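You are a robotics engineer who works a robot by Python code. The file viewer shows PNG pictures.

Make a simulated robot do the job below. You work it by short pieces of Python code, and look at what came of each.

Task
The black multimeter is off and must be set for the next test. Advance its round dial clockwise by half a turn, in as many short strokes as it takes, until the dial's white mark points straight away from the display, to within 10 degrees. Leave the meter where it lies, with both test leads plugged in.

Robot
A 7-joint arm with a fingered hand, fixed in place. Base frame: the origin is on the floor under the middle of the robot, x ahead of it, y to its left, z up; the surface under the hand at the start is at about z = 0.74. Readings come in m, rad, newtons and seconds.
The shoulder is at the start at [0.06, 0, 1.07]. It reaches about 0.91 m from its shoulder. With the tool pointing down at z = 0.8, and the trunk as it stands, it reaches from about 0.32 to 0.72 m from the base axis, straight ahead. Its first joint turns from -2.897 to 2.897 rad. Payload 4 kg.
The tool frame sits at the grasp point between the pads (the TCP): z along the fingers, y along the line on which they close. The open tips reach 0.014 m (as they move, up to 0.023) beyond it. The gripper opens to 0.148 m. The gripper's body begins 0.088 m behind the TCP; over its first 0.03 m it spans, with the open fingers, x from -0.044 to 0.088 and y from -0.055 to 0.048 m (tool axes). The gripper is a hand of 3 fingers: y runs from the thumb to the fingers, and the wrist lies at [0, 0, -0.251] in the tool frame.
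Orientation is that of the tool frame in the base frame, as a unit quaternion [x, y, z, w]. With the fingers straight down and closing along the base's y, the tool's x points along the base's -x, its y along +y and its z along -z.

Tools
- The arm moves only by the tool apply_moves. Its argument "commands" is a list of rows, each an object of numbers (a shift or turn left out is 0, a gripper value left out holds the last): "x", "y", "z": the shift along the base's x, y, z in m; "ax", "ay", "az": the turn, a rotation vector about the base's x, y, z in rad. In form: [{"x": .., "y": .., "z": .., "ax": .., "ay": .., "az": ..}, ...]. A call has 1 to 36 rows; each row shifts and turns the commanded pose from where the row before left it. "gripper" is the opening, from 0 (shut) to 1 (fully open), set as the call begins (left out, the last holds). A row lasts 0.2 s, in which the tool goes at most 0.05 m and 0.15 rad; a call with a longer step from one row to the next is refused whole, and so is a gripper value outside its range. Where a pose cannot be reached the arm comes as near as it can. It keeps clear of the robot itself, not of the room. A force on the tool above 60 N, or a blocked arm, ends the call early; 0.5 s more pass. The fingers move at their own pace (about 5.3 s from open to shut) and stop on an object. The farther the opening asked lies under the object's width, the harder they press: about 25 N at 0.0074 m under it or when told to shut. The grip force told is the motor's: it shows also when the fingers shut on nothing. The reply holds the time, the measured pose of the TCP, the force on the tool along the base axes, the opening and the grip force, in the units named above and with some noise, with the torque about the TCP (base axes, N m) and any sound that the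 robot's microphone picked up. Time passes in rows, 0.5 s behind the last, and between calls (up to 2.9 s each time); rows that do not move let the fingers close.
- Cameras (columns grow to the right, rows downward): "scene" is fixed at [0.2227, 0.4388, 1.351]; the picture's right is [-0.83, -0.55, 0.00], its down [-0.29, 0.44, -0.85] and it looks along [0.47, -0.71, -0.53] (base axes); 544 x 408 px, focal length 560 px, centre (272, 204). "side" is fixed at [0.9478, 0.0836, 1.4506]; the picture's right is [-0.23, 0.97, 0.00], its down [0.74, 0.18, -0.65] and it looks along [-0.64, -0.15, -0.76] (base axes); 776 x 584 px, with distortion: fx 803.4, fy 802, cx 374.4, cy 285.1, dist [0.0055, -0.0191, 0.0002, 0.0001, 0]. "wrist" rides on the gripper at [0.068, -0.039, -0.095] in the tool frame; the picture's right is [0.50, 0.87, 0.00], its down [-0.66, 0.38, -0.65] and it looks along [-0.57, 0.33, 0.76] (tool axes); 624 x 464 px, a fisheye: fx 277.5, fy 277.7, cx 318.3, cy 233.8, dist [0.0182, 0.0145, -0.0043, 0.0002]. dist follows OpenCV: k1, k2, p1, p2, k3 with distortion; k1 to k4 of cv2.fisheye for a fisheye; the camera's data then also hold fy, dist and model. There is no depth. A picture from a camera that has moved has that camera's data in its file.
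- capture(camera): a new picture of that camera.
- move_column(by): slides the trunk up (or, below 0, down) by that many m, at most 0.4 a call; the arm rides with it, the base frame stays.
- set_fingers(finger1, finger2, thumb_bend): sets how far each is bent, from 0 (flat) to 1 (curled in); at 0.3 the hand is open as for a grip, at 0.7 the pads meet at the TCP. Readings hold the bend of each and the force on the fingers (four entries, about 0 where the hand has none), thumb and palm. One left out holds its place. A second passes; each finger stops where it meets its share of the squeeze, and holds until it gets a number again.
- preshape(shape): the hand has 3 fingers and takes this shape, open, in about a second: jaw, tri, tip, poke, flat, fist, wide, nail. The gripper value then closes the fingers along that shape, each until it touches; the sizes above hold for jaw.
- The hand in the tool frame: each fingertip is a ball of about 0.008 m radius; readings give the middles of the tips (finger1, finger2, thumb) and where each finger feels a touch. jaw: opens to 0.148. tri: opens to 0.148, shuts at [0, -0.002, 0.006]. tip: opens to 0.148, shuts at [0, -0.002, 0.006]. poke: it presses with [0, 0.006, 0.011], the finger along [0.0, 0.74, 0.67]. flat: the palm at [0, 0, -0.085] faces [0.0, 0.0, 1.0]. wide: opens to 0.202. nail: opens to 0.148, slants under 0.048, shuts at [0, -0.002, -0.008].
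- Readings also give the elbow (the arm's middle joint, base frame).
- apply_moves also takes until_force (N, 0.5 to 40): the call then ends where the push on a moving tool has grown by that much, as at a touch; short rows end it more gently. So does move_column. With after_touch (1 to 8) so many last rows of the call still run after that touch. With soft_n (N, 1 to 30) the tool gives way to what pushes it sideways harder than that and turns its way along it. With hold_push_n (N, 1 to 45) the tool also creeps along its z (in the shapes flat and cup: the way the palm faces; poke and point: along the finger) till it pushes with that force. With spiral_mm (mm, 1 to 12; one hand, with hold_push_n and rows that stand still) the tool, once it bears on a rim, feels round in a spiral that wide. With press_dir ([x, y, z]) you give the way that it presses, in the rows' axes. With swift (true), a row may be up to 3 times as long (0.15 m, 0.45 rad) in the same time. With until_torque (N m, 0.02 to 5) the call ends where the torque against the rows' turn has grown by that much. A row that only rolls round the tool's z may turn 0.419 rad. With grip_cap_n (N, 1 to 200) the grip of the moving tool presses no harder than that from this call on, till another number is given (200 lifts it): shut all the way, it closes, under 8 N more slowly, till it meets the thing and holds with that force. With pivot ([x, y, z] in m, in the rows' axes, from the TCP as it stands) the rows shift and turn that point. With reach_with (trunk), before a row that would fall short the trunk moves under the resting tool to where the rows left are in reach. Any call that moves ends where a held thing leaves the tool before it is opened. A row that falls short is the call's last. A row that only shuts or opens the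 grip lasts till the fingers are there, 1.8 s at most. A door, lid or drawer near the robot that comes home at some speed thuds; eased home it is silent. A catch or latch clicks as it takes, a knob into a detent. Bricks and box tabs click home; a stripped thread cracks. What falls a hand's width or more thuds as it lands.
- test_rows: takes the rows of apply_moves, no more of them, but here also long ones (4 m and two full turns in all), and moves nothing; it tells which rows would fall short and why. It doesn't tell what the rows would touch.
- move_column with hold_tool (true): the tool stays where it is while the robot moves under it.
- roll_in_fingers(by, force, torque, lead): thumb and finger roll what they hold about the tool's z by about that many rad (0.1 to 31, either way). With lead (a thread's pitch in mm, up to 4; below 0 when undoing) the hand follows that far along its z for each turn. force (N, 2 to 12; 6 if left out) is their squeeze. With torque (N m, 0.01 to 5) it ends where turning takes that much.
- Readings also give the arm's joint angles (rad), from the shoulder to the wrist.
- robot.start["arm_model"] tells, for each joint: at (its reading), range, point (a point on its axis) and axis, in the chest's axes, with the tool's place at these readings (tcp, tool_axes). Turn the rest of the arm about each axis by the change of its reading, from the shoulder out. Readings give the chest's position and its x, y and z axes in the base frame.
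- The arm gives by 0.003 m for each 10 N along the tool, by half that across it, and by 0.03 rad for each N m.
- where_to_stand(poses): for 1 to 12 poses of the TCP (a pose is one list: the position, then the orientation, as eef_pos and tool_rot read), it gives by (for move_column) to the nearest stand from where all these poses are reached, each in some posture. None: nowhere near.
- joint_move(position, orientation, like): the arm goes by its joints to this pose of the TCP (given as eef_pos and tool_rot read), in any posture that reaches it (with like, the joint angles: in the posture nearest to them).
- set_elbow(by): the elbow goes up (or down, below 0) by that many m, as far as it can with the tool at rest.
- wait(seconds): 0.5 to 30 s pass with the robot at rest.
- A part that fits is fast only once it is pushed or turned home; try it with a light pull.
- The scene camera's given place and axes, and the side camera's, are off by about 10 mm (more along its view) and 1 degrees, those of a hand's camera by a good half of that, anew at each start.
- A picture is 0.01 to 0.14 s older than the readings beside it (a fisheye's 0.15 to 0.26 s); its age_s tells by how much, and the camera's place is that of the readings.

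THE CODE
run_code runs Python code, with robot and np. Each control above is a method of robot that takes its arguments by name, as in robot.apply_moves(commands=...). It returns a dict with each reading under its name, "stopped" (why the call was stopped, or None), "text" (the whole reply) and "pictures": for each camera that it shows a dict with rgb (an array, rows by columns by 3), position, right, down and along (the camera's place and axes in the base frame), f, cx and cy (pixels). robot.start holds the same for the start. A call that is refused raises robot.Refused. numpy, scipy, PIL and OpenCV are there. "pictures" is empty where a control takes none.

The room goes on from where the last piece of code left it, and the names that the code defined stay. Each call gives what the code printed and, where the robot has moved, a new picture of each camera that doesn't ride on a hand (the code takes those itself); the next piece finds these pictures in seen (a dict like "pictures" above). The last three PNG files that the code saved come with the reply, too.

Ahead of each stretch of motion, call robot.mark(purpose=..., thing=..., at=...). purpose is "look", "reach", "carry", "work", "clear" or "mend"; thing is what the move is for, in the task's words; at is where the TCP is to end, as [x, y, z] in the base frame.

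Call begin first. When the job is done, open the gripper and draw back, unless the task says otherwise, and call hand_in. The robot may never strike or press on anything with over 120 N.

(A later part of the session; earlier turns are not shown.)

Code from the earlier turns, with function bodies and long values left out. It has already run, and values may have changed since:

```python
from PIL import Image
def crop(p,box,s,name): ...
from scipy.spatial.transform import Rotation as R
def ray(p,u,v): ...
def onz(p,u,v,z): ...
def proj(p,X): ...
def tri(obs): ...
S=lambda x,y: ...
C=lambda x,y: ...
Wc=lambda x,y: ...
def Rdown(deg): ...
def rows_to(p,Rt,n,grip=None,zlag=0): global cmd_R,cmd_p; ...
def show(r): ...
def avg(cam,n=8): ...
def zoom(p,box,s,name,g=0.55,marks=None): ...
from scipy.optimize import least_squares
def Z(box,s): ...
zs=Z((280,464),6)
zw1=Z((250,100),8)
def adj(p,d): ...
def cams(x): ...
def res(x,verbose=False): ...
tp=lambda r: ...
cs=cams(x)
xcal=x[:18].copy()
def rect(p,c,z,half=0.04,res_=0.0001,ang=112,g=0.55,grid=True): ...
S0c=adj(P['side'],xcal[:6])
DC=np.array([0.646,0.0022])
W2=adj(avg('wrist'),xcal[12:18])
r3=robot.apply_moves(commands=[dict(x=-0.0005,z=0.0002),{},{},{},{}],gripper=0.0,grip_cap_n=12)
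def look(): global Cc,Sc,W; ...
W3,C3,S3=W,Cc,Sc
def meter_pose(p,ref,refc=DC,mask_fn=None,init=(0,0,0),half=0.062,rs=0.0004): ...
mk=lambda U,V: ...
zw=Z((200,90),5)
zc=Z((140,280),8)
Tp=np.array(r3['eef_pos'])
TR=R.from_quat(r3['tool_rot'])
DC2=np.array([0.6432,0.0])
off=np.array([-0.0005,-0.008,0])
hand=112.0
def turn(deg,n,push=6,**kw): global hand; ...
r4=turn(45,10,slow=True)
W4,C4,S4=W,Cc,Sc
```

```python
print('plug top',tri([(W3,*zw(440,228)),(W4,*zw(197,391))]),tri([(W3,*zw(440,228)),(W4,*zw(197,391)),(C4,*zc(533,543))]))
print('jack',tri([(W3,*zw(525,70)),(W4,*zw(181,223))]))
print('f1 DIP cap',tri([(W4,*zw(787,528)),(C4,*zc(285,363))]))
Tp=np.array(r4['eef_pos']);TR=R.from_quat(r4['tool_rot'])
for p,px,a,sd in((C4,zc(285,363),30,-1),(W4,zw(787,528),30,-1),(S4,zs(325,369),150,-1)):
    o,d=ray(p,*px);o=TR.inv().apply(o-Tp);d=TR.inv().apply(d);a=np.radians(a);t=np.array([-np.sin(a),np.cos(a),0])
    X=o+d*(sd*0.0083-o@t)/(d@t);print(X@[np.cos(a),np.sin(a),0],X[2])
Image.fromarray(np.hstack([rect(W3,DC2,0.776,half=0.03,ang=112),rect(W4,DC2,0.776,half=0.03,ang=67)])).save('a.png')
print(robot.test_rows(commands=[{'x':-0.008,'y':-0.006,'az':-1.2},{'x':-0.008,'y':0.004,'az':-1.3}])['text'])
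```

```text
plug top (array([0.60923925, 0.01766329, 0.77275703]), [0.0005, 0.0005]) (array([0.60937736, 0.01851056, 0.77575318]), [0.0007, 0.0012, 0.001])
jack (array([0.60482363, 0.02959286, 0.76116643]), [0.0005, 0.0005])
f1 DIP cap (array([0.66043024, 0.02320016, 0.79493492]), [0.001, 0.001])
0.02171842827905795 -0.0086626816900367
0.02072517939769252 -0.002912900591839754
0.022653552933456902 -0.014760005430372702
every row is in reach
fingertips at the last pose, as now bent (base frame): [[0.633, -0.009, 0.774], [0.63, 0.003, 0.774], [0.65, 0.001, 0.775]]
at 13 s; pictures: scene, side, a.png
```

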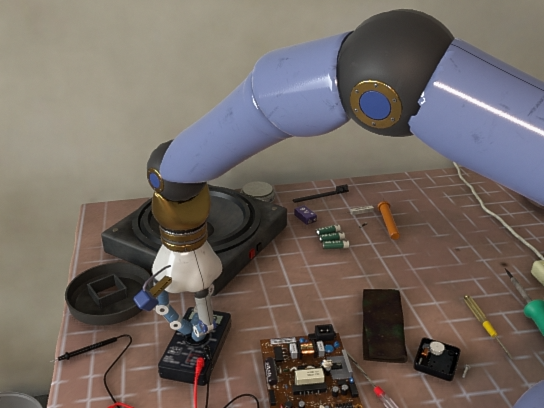

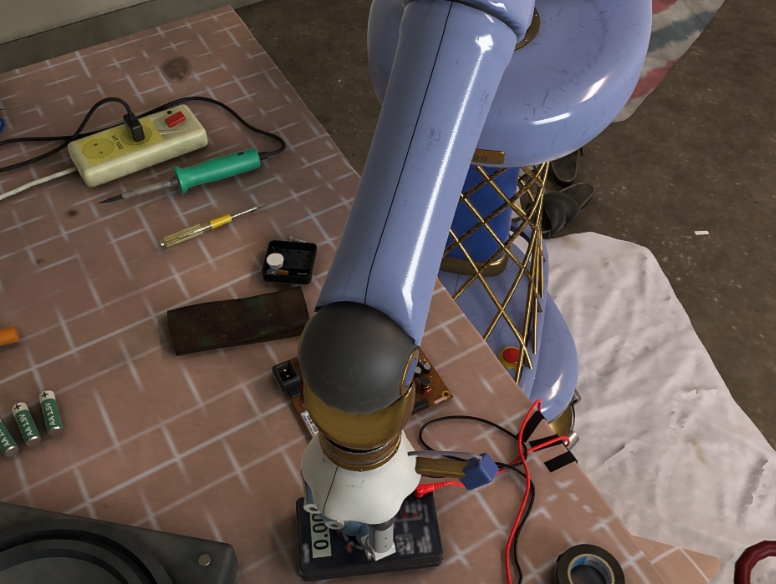

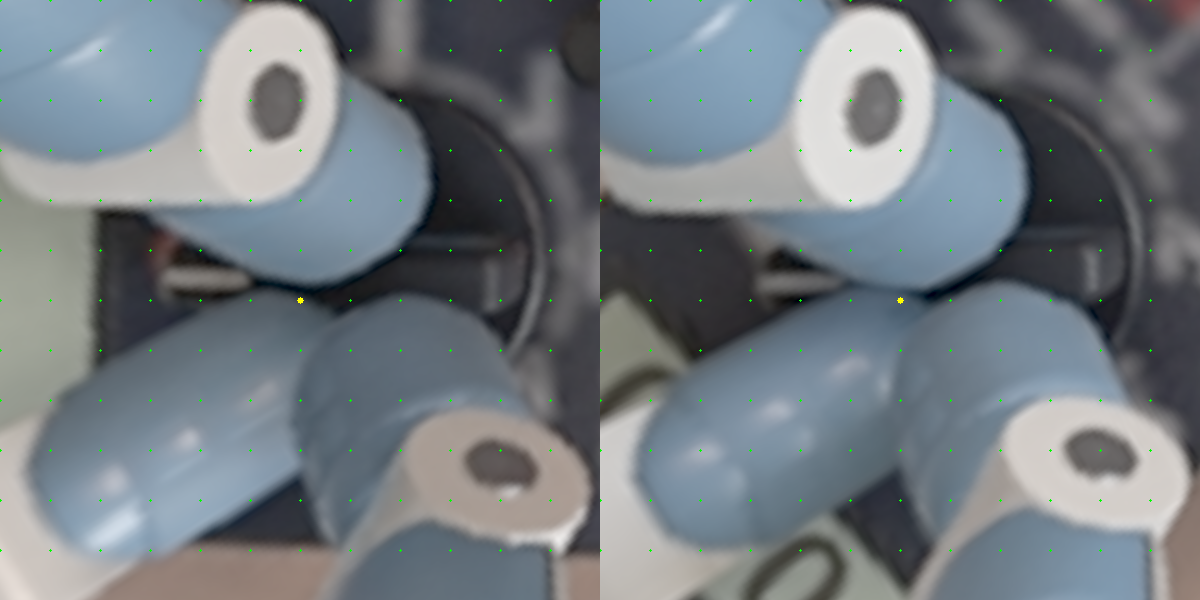

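```python
r5=turn(140,20);look();W5,C5,S5=W,Cc,Sc
print('C',meter_pose(Cc,cs['C'],mask_fn=mk,init=(-3,-2,-2)))
print('S',meter_pose(Sc,S0c,mask_fn=lambda U,V:(V>0.0)&(U>0.02),init=(-3,-2,-2)))
```

```text
clock: 17.3
eef_pos: [0.6367, -0.0014, 0.7823]
tool_rot: [0.804, -0.595, 0.002, -0.002]
force: [2.2, -2.4, 6.1]
torque: [0.03, -0.01, -0.01]
width: 0.008
grasp_force: 6.0
shape: jaw
bend: [0.71, 0.71, 0.65]
finger forces: [0.0, 0.0, 0.1, 0.0, 6.4, 0.0]
fingertips: [[0.0059, 0.0021, 0.006], [-0.0044, 0.0025, 0.0046], [-0.0003, -0.0157, 0.0049]]
touch: [-, -, [-0.0002, -0.0102, 0.0067]]
joint angles: [-0.408, 1.178, -0.709, 1.274, 0.805, 0.963, 2.407]
elbow: [0.3662, 0.1078, 1.1729]
joints allow a turn about the tool's z of: [0.698, -6.283]
trunk travel left (down, up): [-0.505, 0.085]
chest position: [0.0028, -0.0114, 1.0912]
chest axes: [[1.0, 0.0, -0.0033], [0.0001, 0.9999, 0.0109], [0.0033, -0.0109, 0.9999]]
heard: click, click, click
C (array([-3.57822132, -1.8912057 , -2.03945903]), np.float64(2.769488187871474))
S (array([-3.39664182, -1.9634515 , -1.83618666]), np.float64(1.9713564950216522))
at 17 s; pictures: scene, side, a.png, b.png, c.png
```

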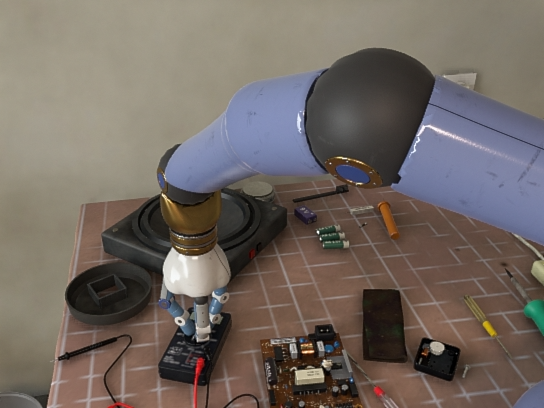

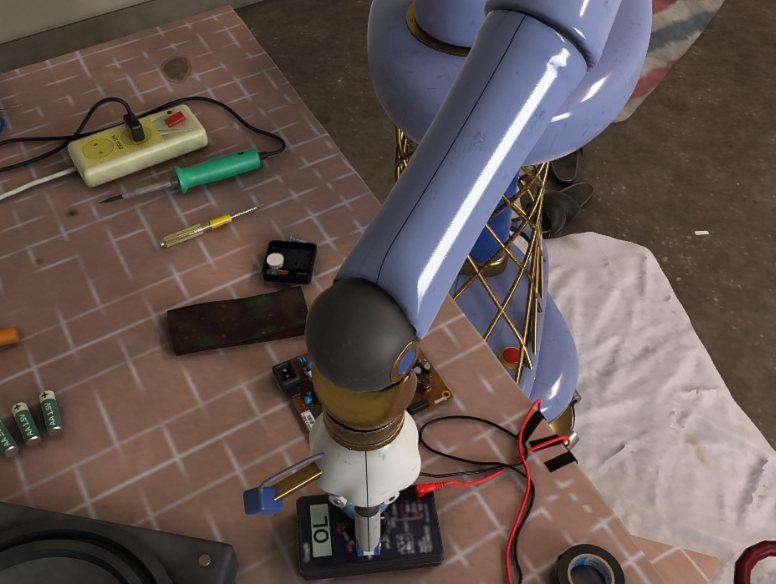

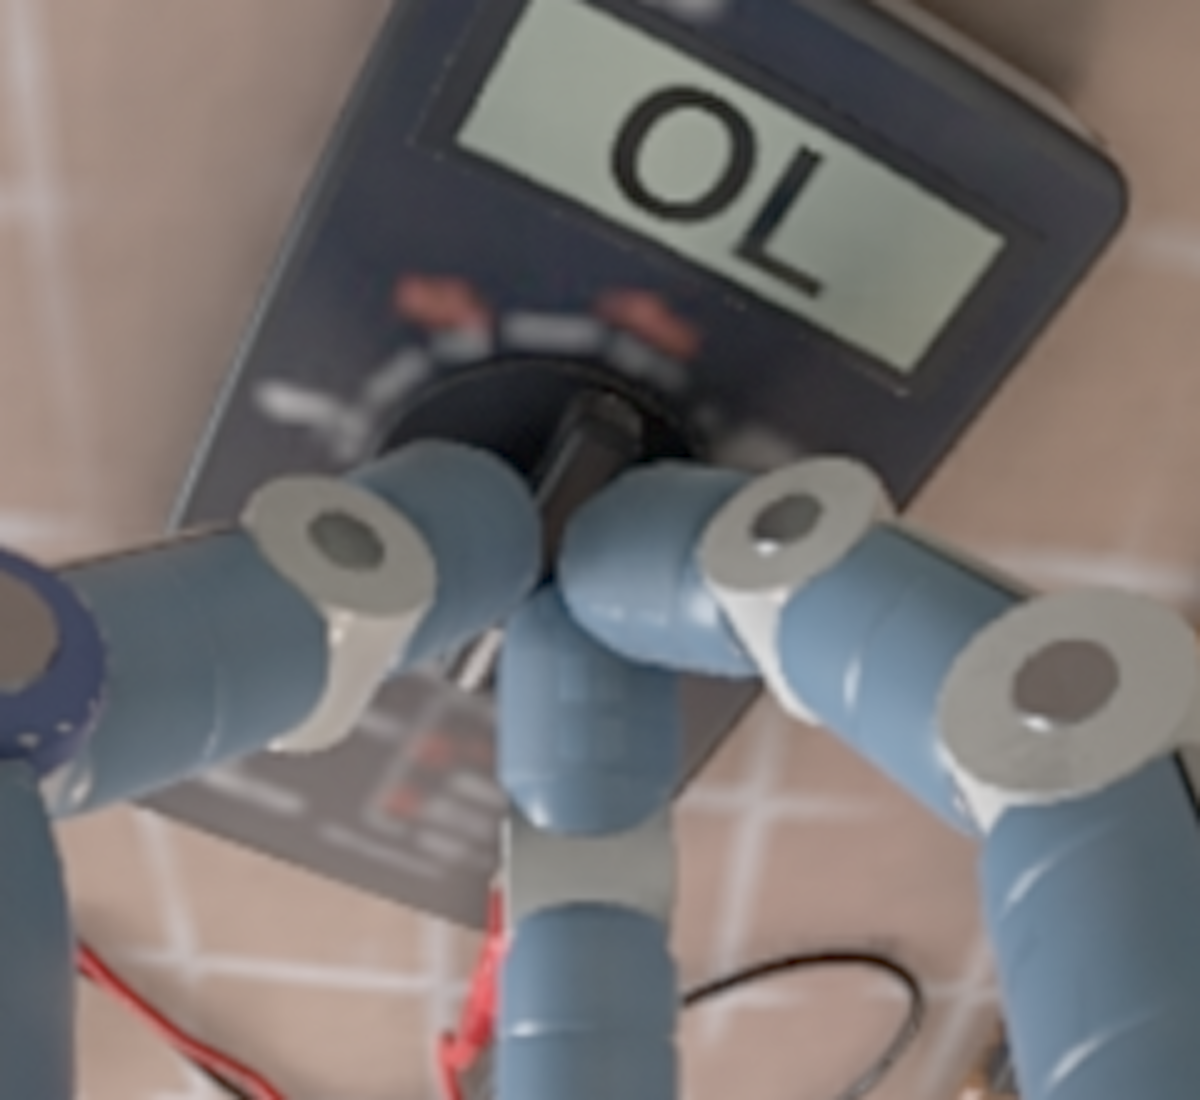

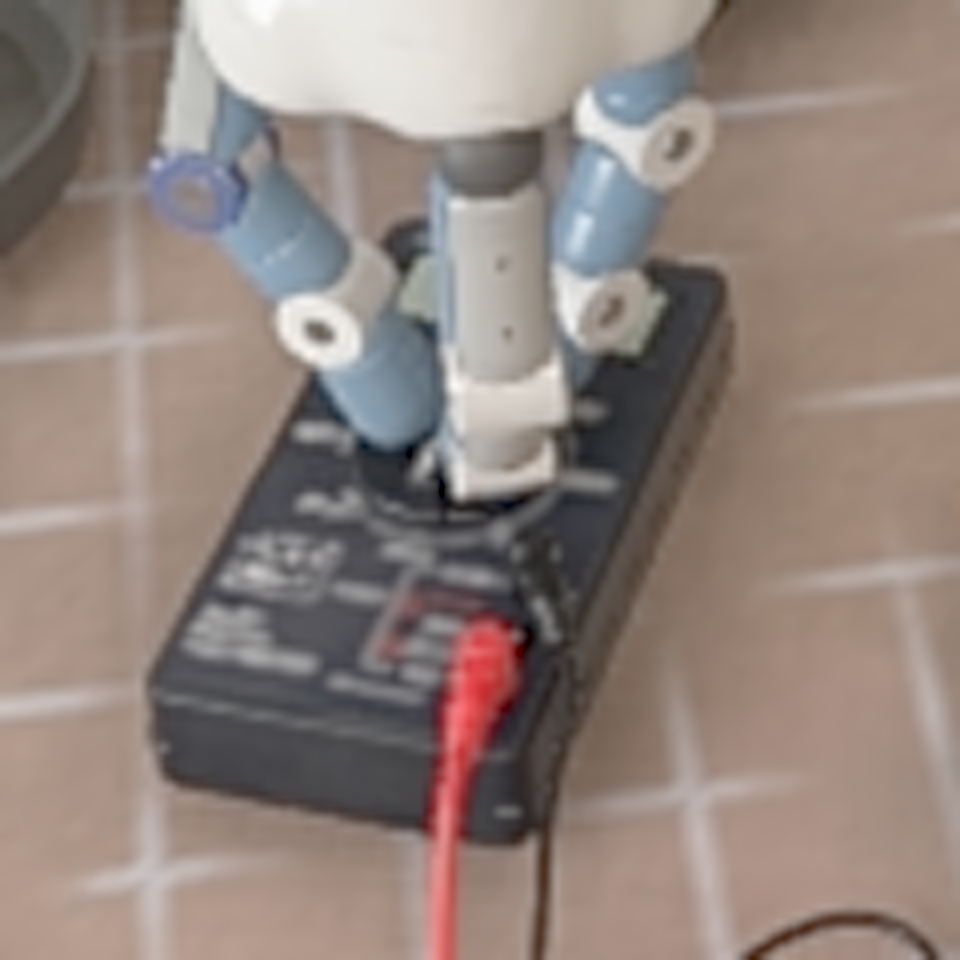

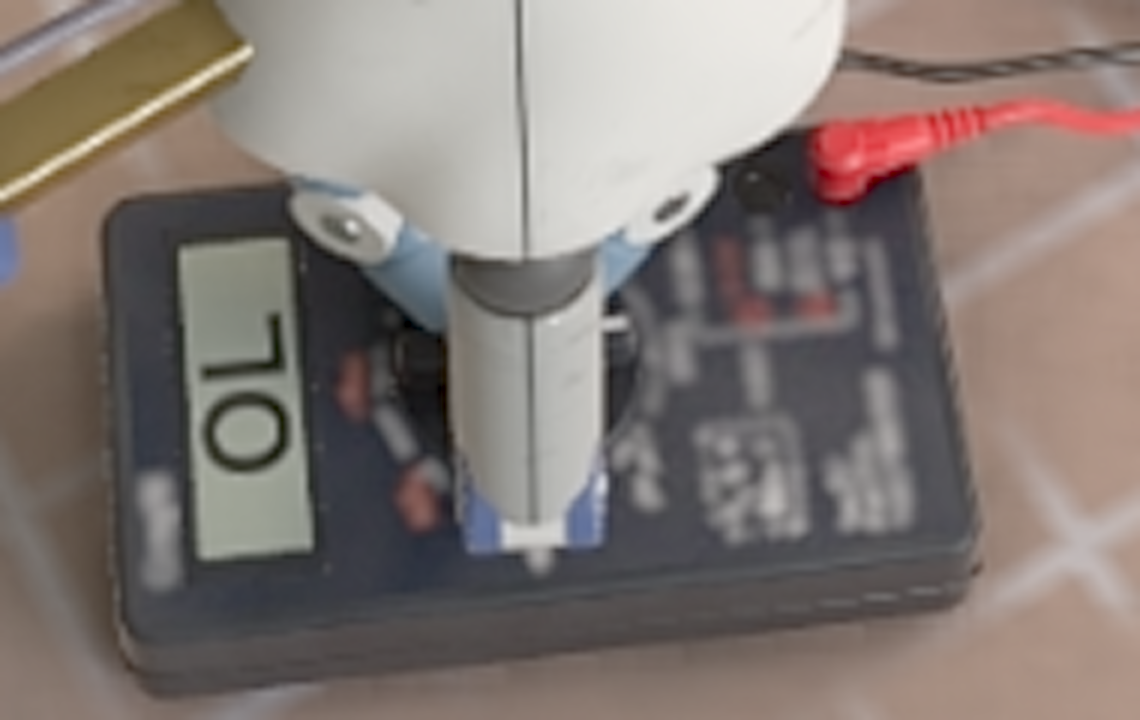

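```python
DC3=DC+np.array([-0.0035,-0.0019])
Image.fromarray(np.hstack([rect(p,DC3,0.776,half=0.055,res_=0.0002,ang=110.05) for p in(W5,S5,C5)])).save('a.png')
Image.fromarray(np.hstack([rect(p,DC3,0.776,half=0.028,ang=110.05) for p in(W5,S5,C5)])).save('b.png')
for p,px in((S5,zs(618,323)),(C5,zc(425,465))):
    v=onz(p,*px,0.776)[:2]-DC3;print(np.degrees(np.arctan2(v[1],v[0])),np.linalg.norm(v))
v=onz(W5,*zw(468,682),0.776)-onz(W5,*zw(612,435),0.776);print(np.degrees(np.arctan2(v[1],v[0])))
v=onz(W5,*zw(908,374),0.766)-onz(W5,*zw(456,141),0.766);print(np.degrees(np.arctan2(v[1],v[0]))+270)
```

```text
112.23634122980732 0.014871972708418446
110.38042558911314 0.013912478275681171
110.73254135756926
109.48308978359262
at 17 s; pictures: a.png, b.png
```

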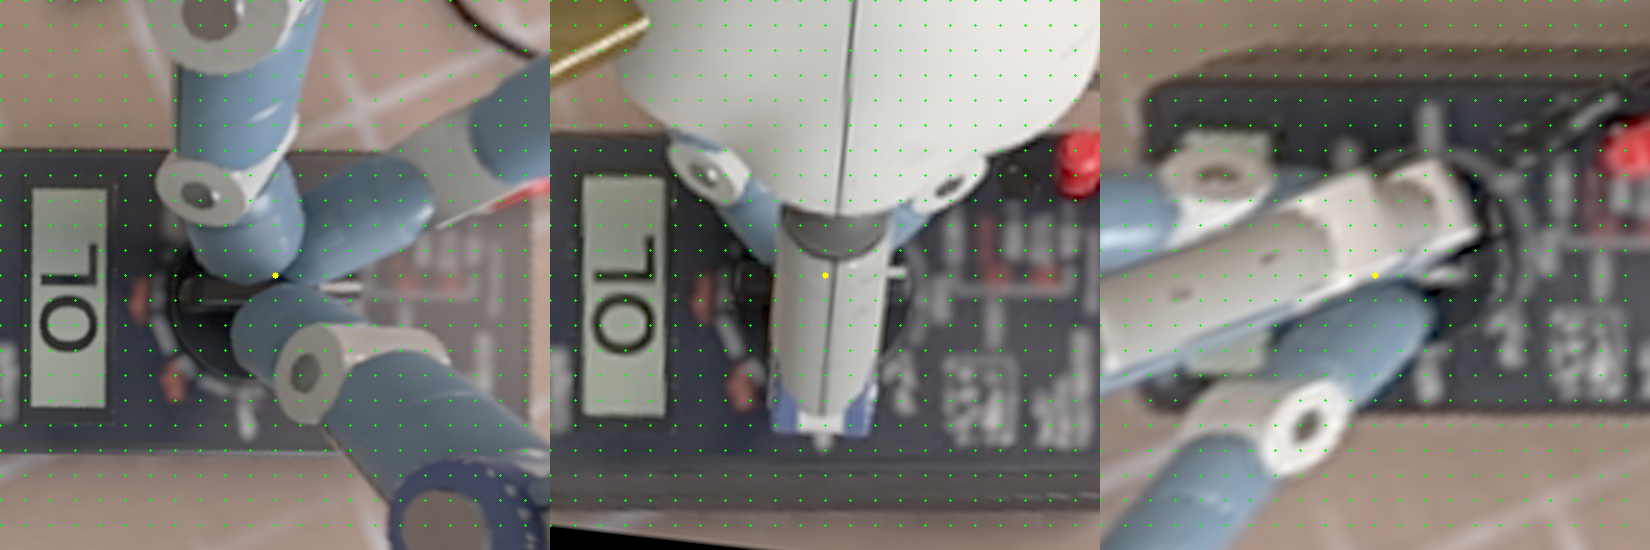

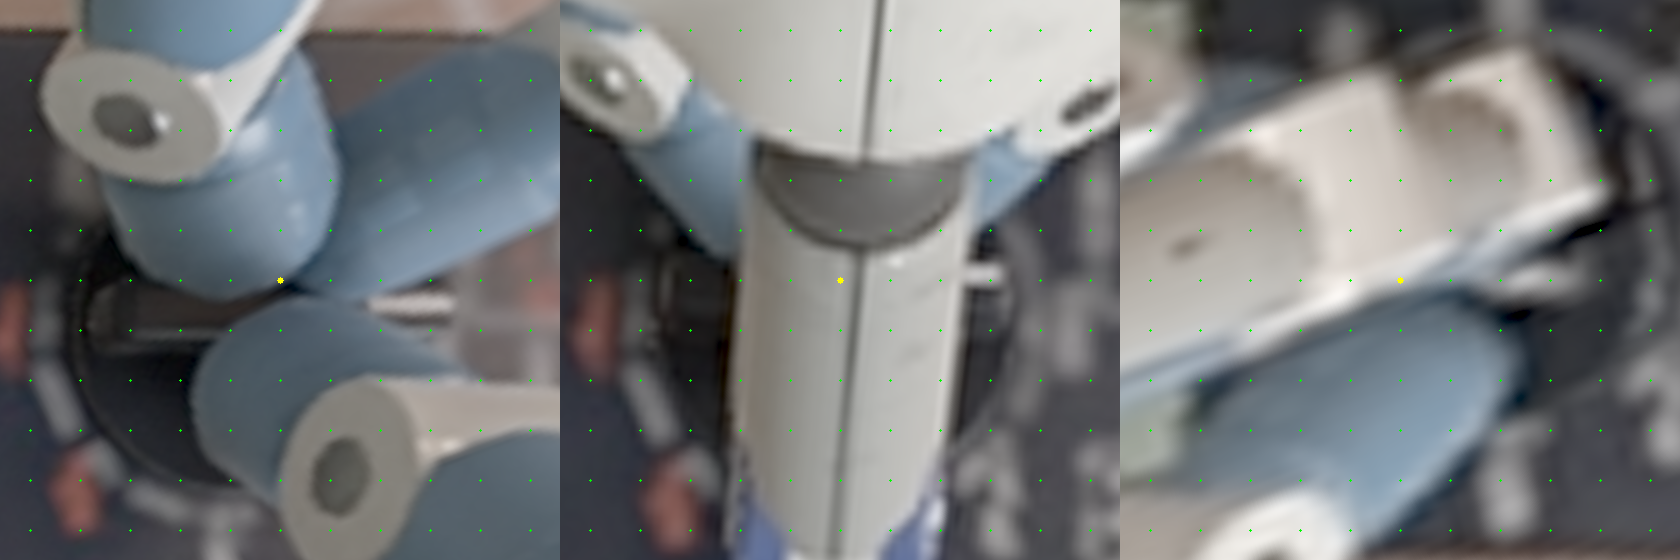

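```python
robot.mark(purpose='clear',thing='the round dial of the black multimeter',at=[0.59,-0.001,0.96])
rows=[dict(z=0.0005),dict(z=0.001,x=0.0007,y=0.0002),dict(z=0.001,x=0.0012,y=0.0004),dict(z=0.002,x=0.0006,y=0.0002),dict(z=0.006),dict(z=0.014),dict(z=0.02)]
r6=robot.apply_moves(commands=rows,gripper=0.12);show(r6)
if r6['stopped'] is None and abs(r6['force'][2])<1.6 and max(r6['finger forces'])<0.8:
    k=np.array([1,2,3,3,3,2,1.]);k/=k.sum()
    r7=robot.apply_moves(commands=[dict(x=float(-0.05*a),z=float(0.135*a)) for a in k],gripper=1.0);show(r7)
look()
pc=meter_pose(Cc,cs['C'],mask_fn=mk,init=(-3,-2,-2));ps=meter_pose(Sc,S0c,mask_fn=lambda U,V:(V>-0.018)&(U>-0.025),init=(-3,-2,-2));print(pc,ps)
DC4=DC+ps[0][:2]/1000
Image.fromarray(np.hstack([rect(p,DC4,0.776,half=0.07,res_=0.00025,ang=112+ps[0][2]) for p in(W,Sc,Cc)])).save('a.png')
```

```text
clock: 19.8
eef_pos: [0.6371, -0.0008, 0.8237]
tool_rot: [0.805, -0.594, 0.002, -0.001]
force: [0.8, 0.0, 0.0]
torque: [-0.02, 0.01, -0.03]
width: 0.0181
grasp_force: 0.1
shape: jaw
bend: [0.65, 0.65, 0.65]
finger forces: [0.1, 0.0, 0.0, 0.1, 0.1, 0.1]
fingertips: [[0.0147, 0.0098, 0.0067], [-0.0148, 0.0082, 0.0061], [-0.0005, -0.0171, 0.0057]]
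joint angles: [-0.426, 1.107, -0.738, 1.283, 0.764, 1.03, 2.429]
elbow: [0.355, 0.1072, 1.1975]
joints allow a turn about the tool's z of: [0.698, -6.283]
trunk travel left (down, up): [-0.505, 0.085]
chest position: [0.0033, -0.0113, 1.0911]
chest axes: [[1.0, 0.0001, -0.0037], [0.0, 0.9999, 0.0108], [0.0037, -0.0108, 0.9999]]
clock: 21.7
eef_pos: [0.5868, 0.0007, 0.9601]
tool_rot: [0.805, -0.594, -0.003, -0.001]
force: [0.0, -0.4, -0.2]
torque: [0.01, -0.03, 0.01]
width: 0.1477
grasp_force: 0.0
shape: jaw
bend: [0.3, 0.3, 0.3]
finger forces: [0.0, 0.0, 0.0, 0.0, 0.0, 0.1]
fingertips: [[0.071, 0.0413, 0.0067], [-0.0716, 0.0413, 0.0051], [0.0004, -0.0815, 0.0062]]
joint angles: [-0.564, 0.787, -0.859, 1.48, 0.616, 1.159, 2.447]
elbow: [0.2887, 0.1128, 1.2932]
joints allow a turn about the tool's z of: [0.698, -6.283]
trunk travel left (down, up): [-0.505, 0.085]
chest position: [0.0031, -0.0113, 1.0911]
chest axes: [[1.0, 0.0001, -0.0035], [0.0, 0.9999, 0.0108], [0.0035, -0.0108, 0.9999]]
(array([-3.53610715, -1.93504948, -1.9880692 ]), np.float64(2.747280125074731)) (array([-3.53765121, -1.91853105, -1.99807741]), np.float64(1.1525354447588398))
at 22 s; pictures: scene, side, b.png, c.png, a.png
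```

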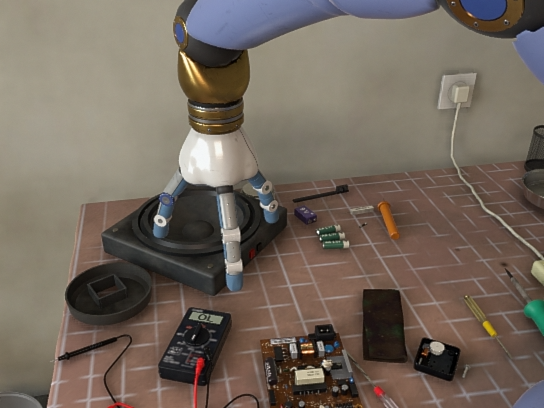

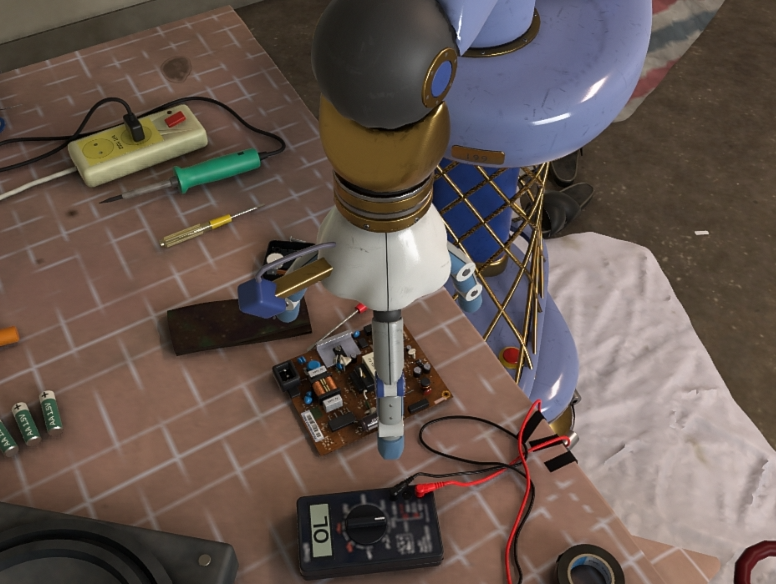

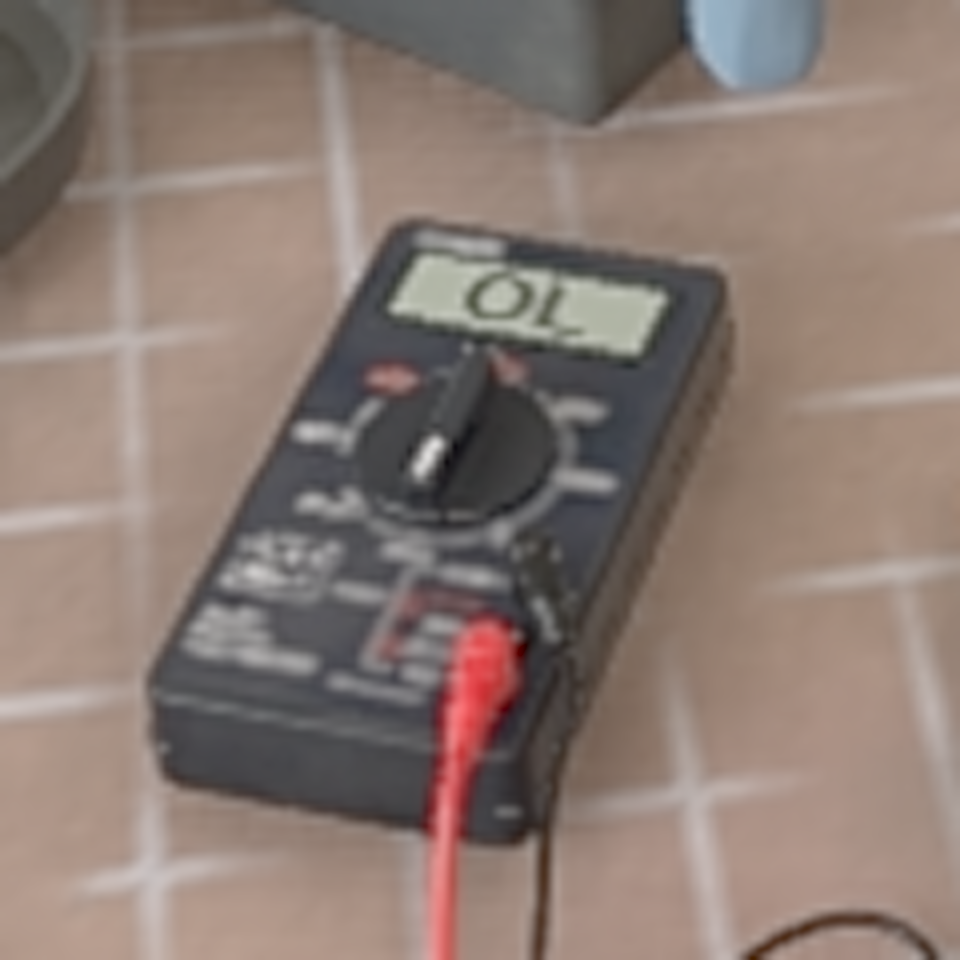

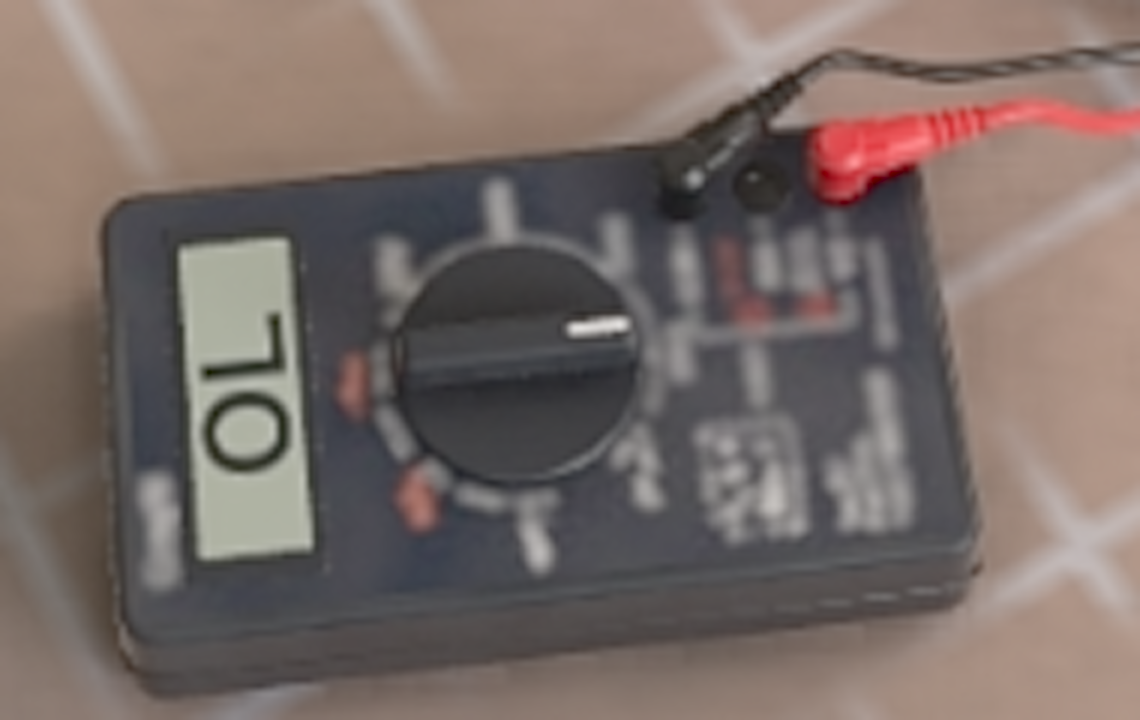

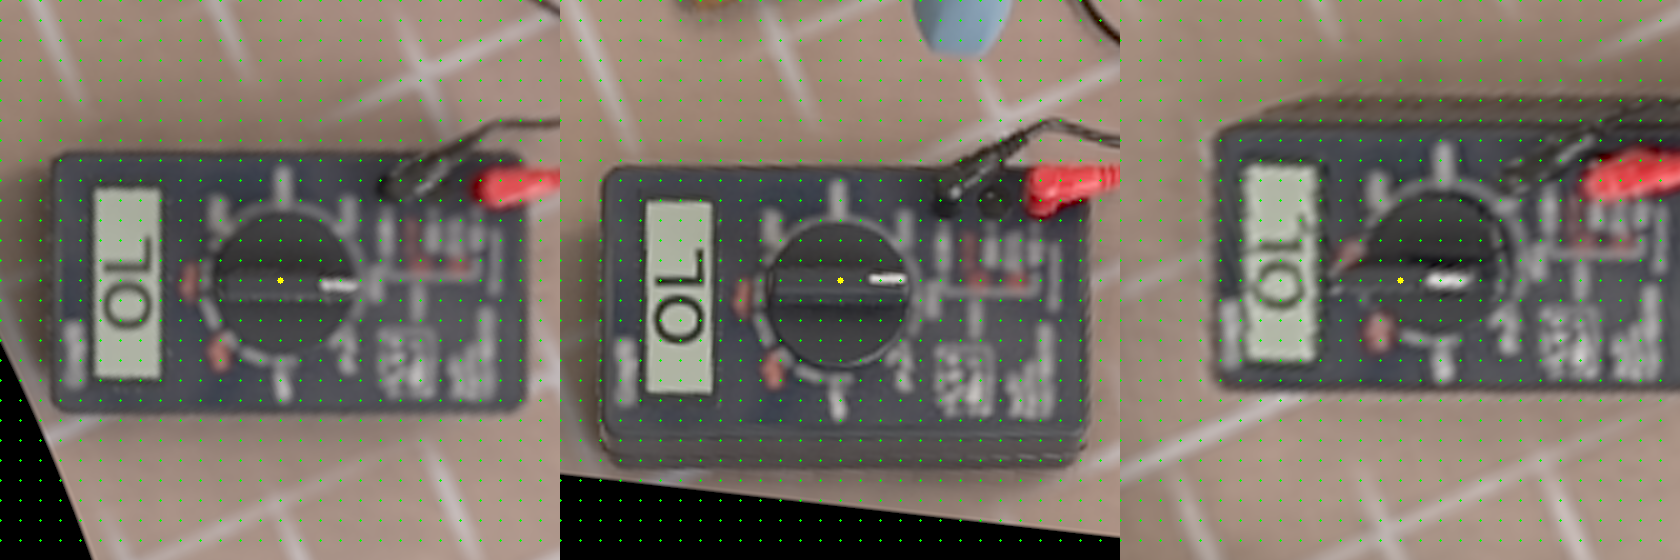

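Request:
hand_in()

```text
Handed in.
```

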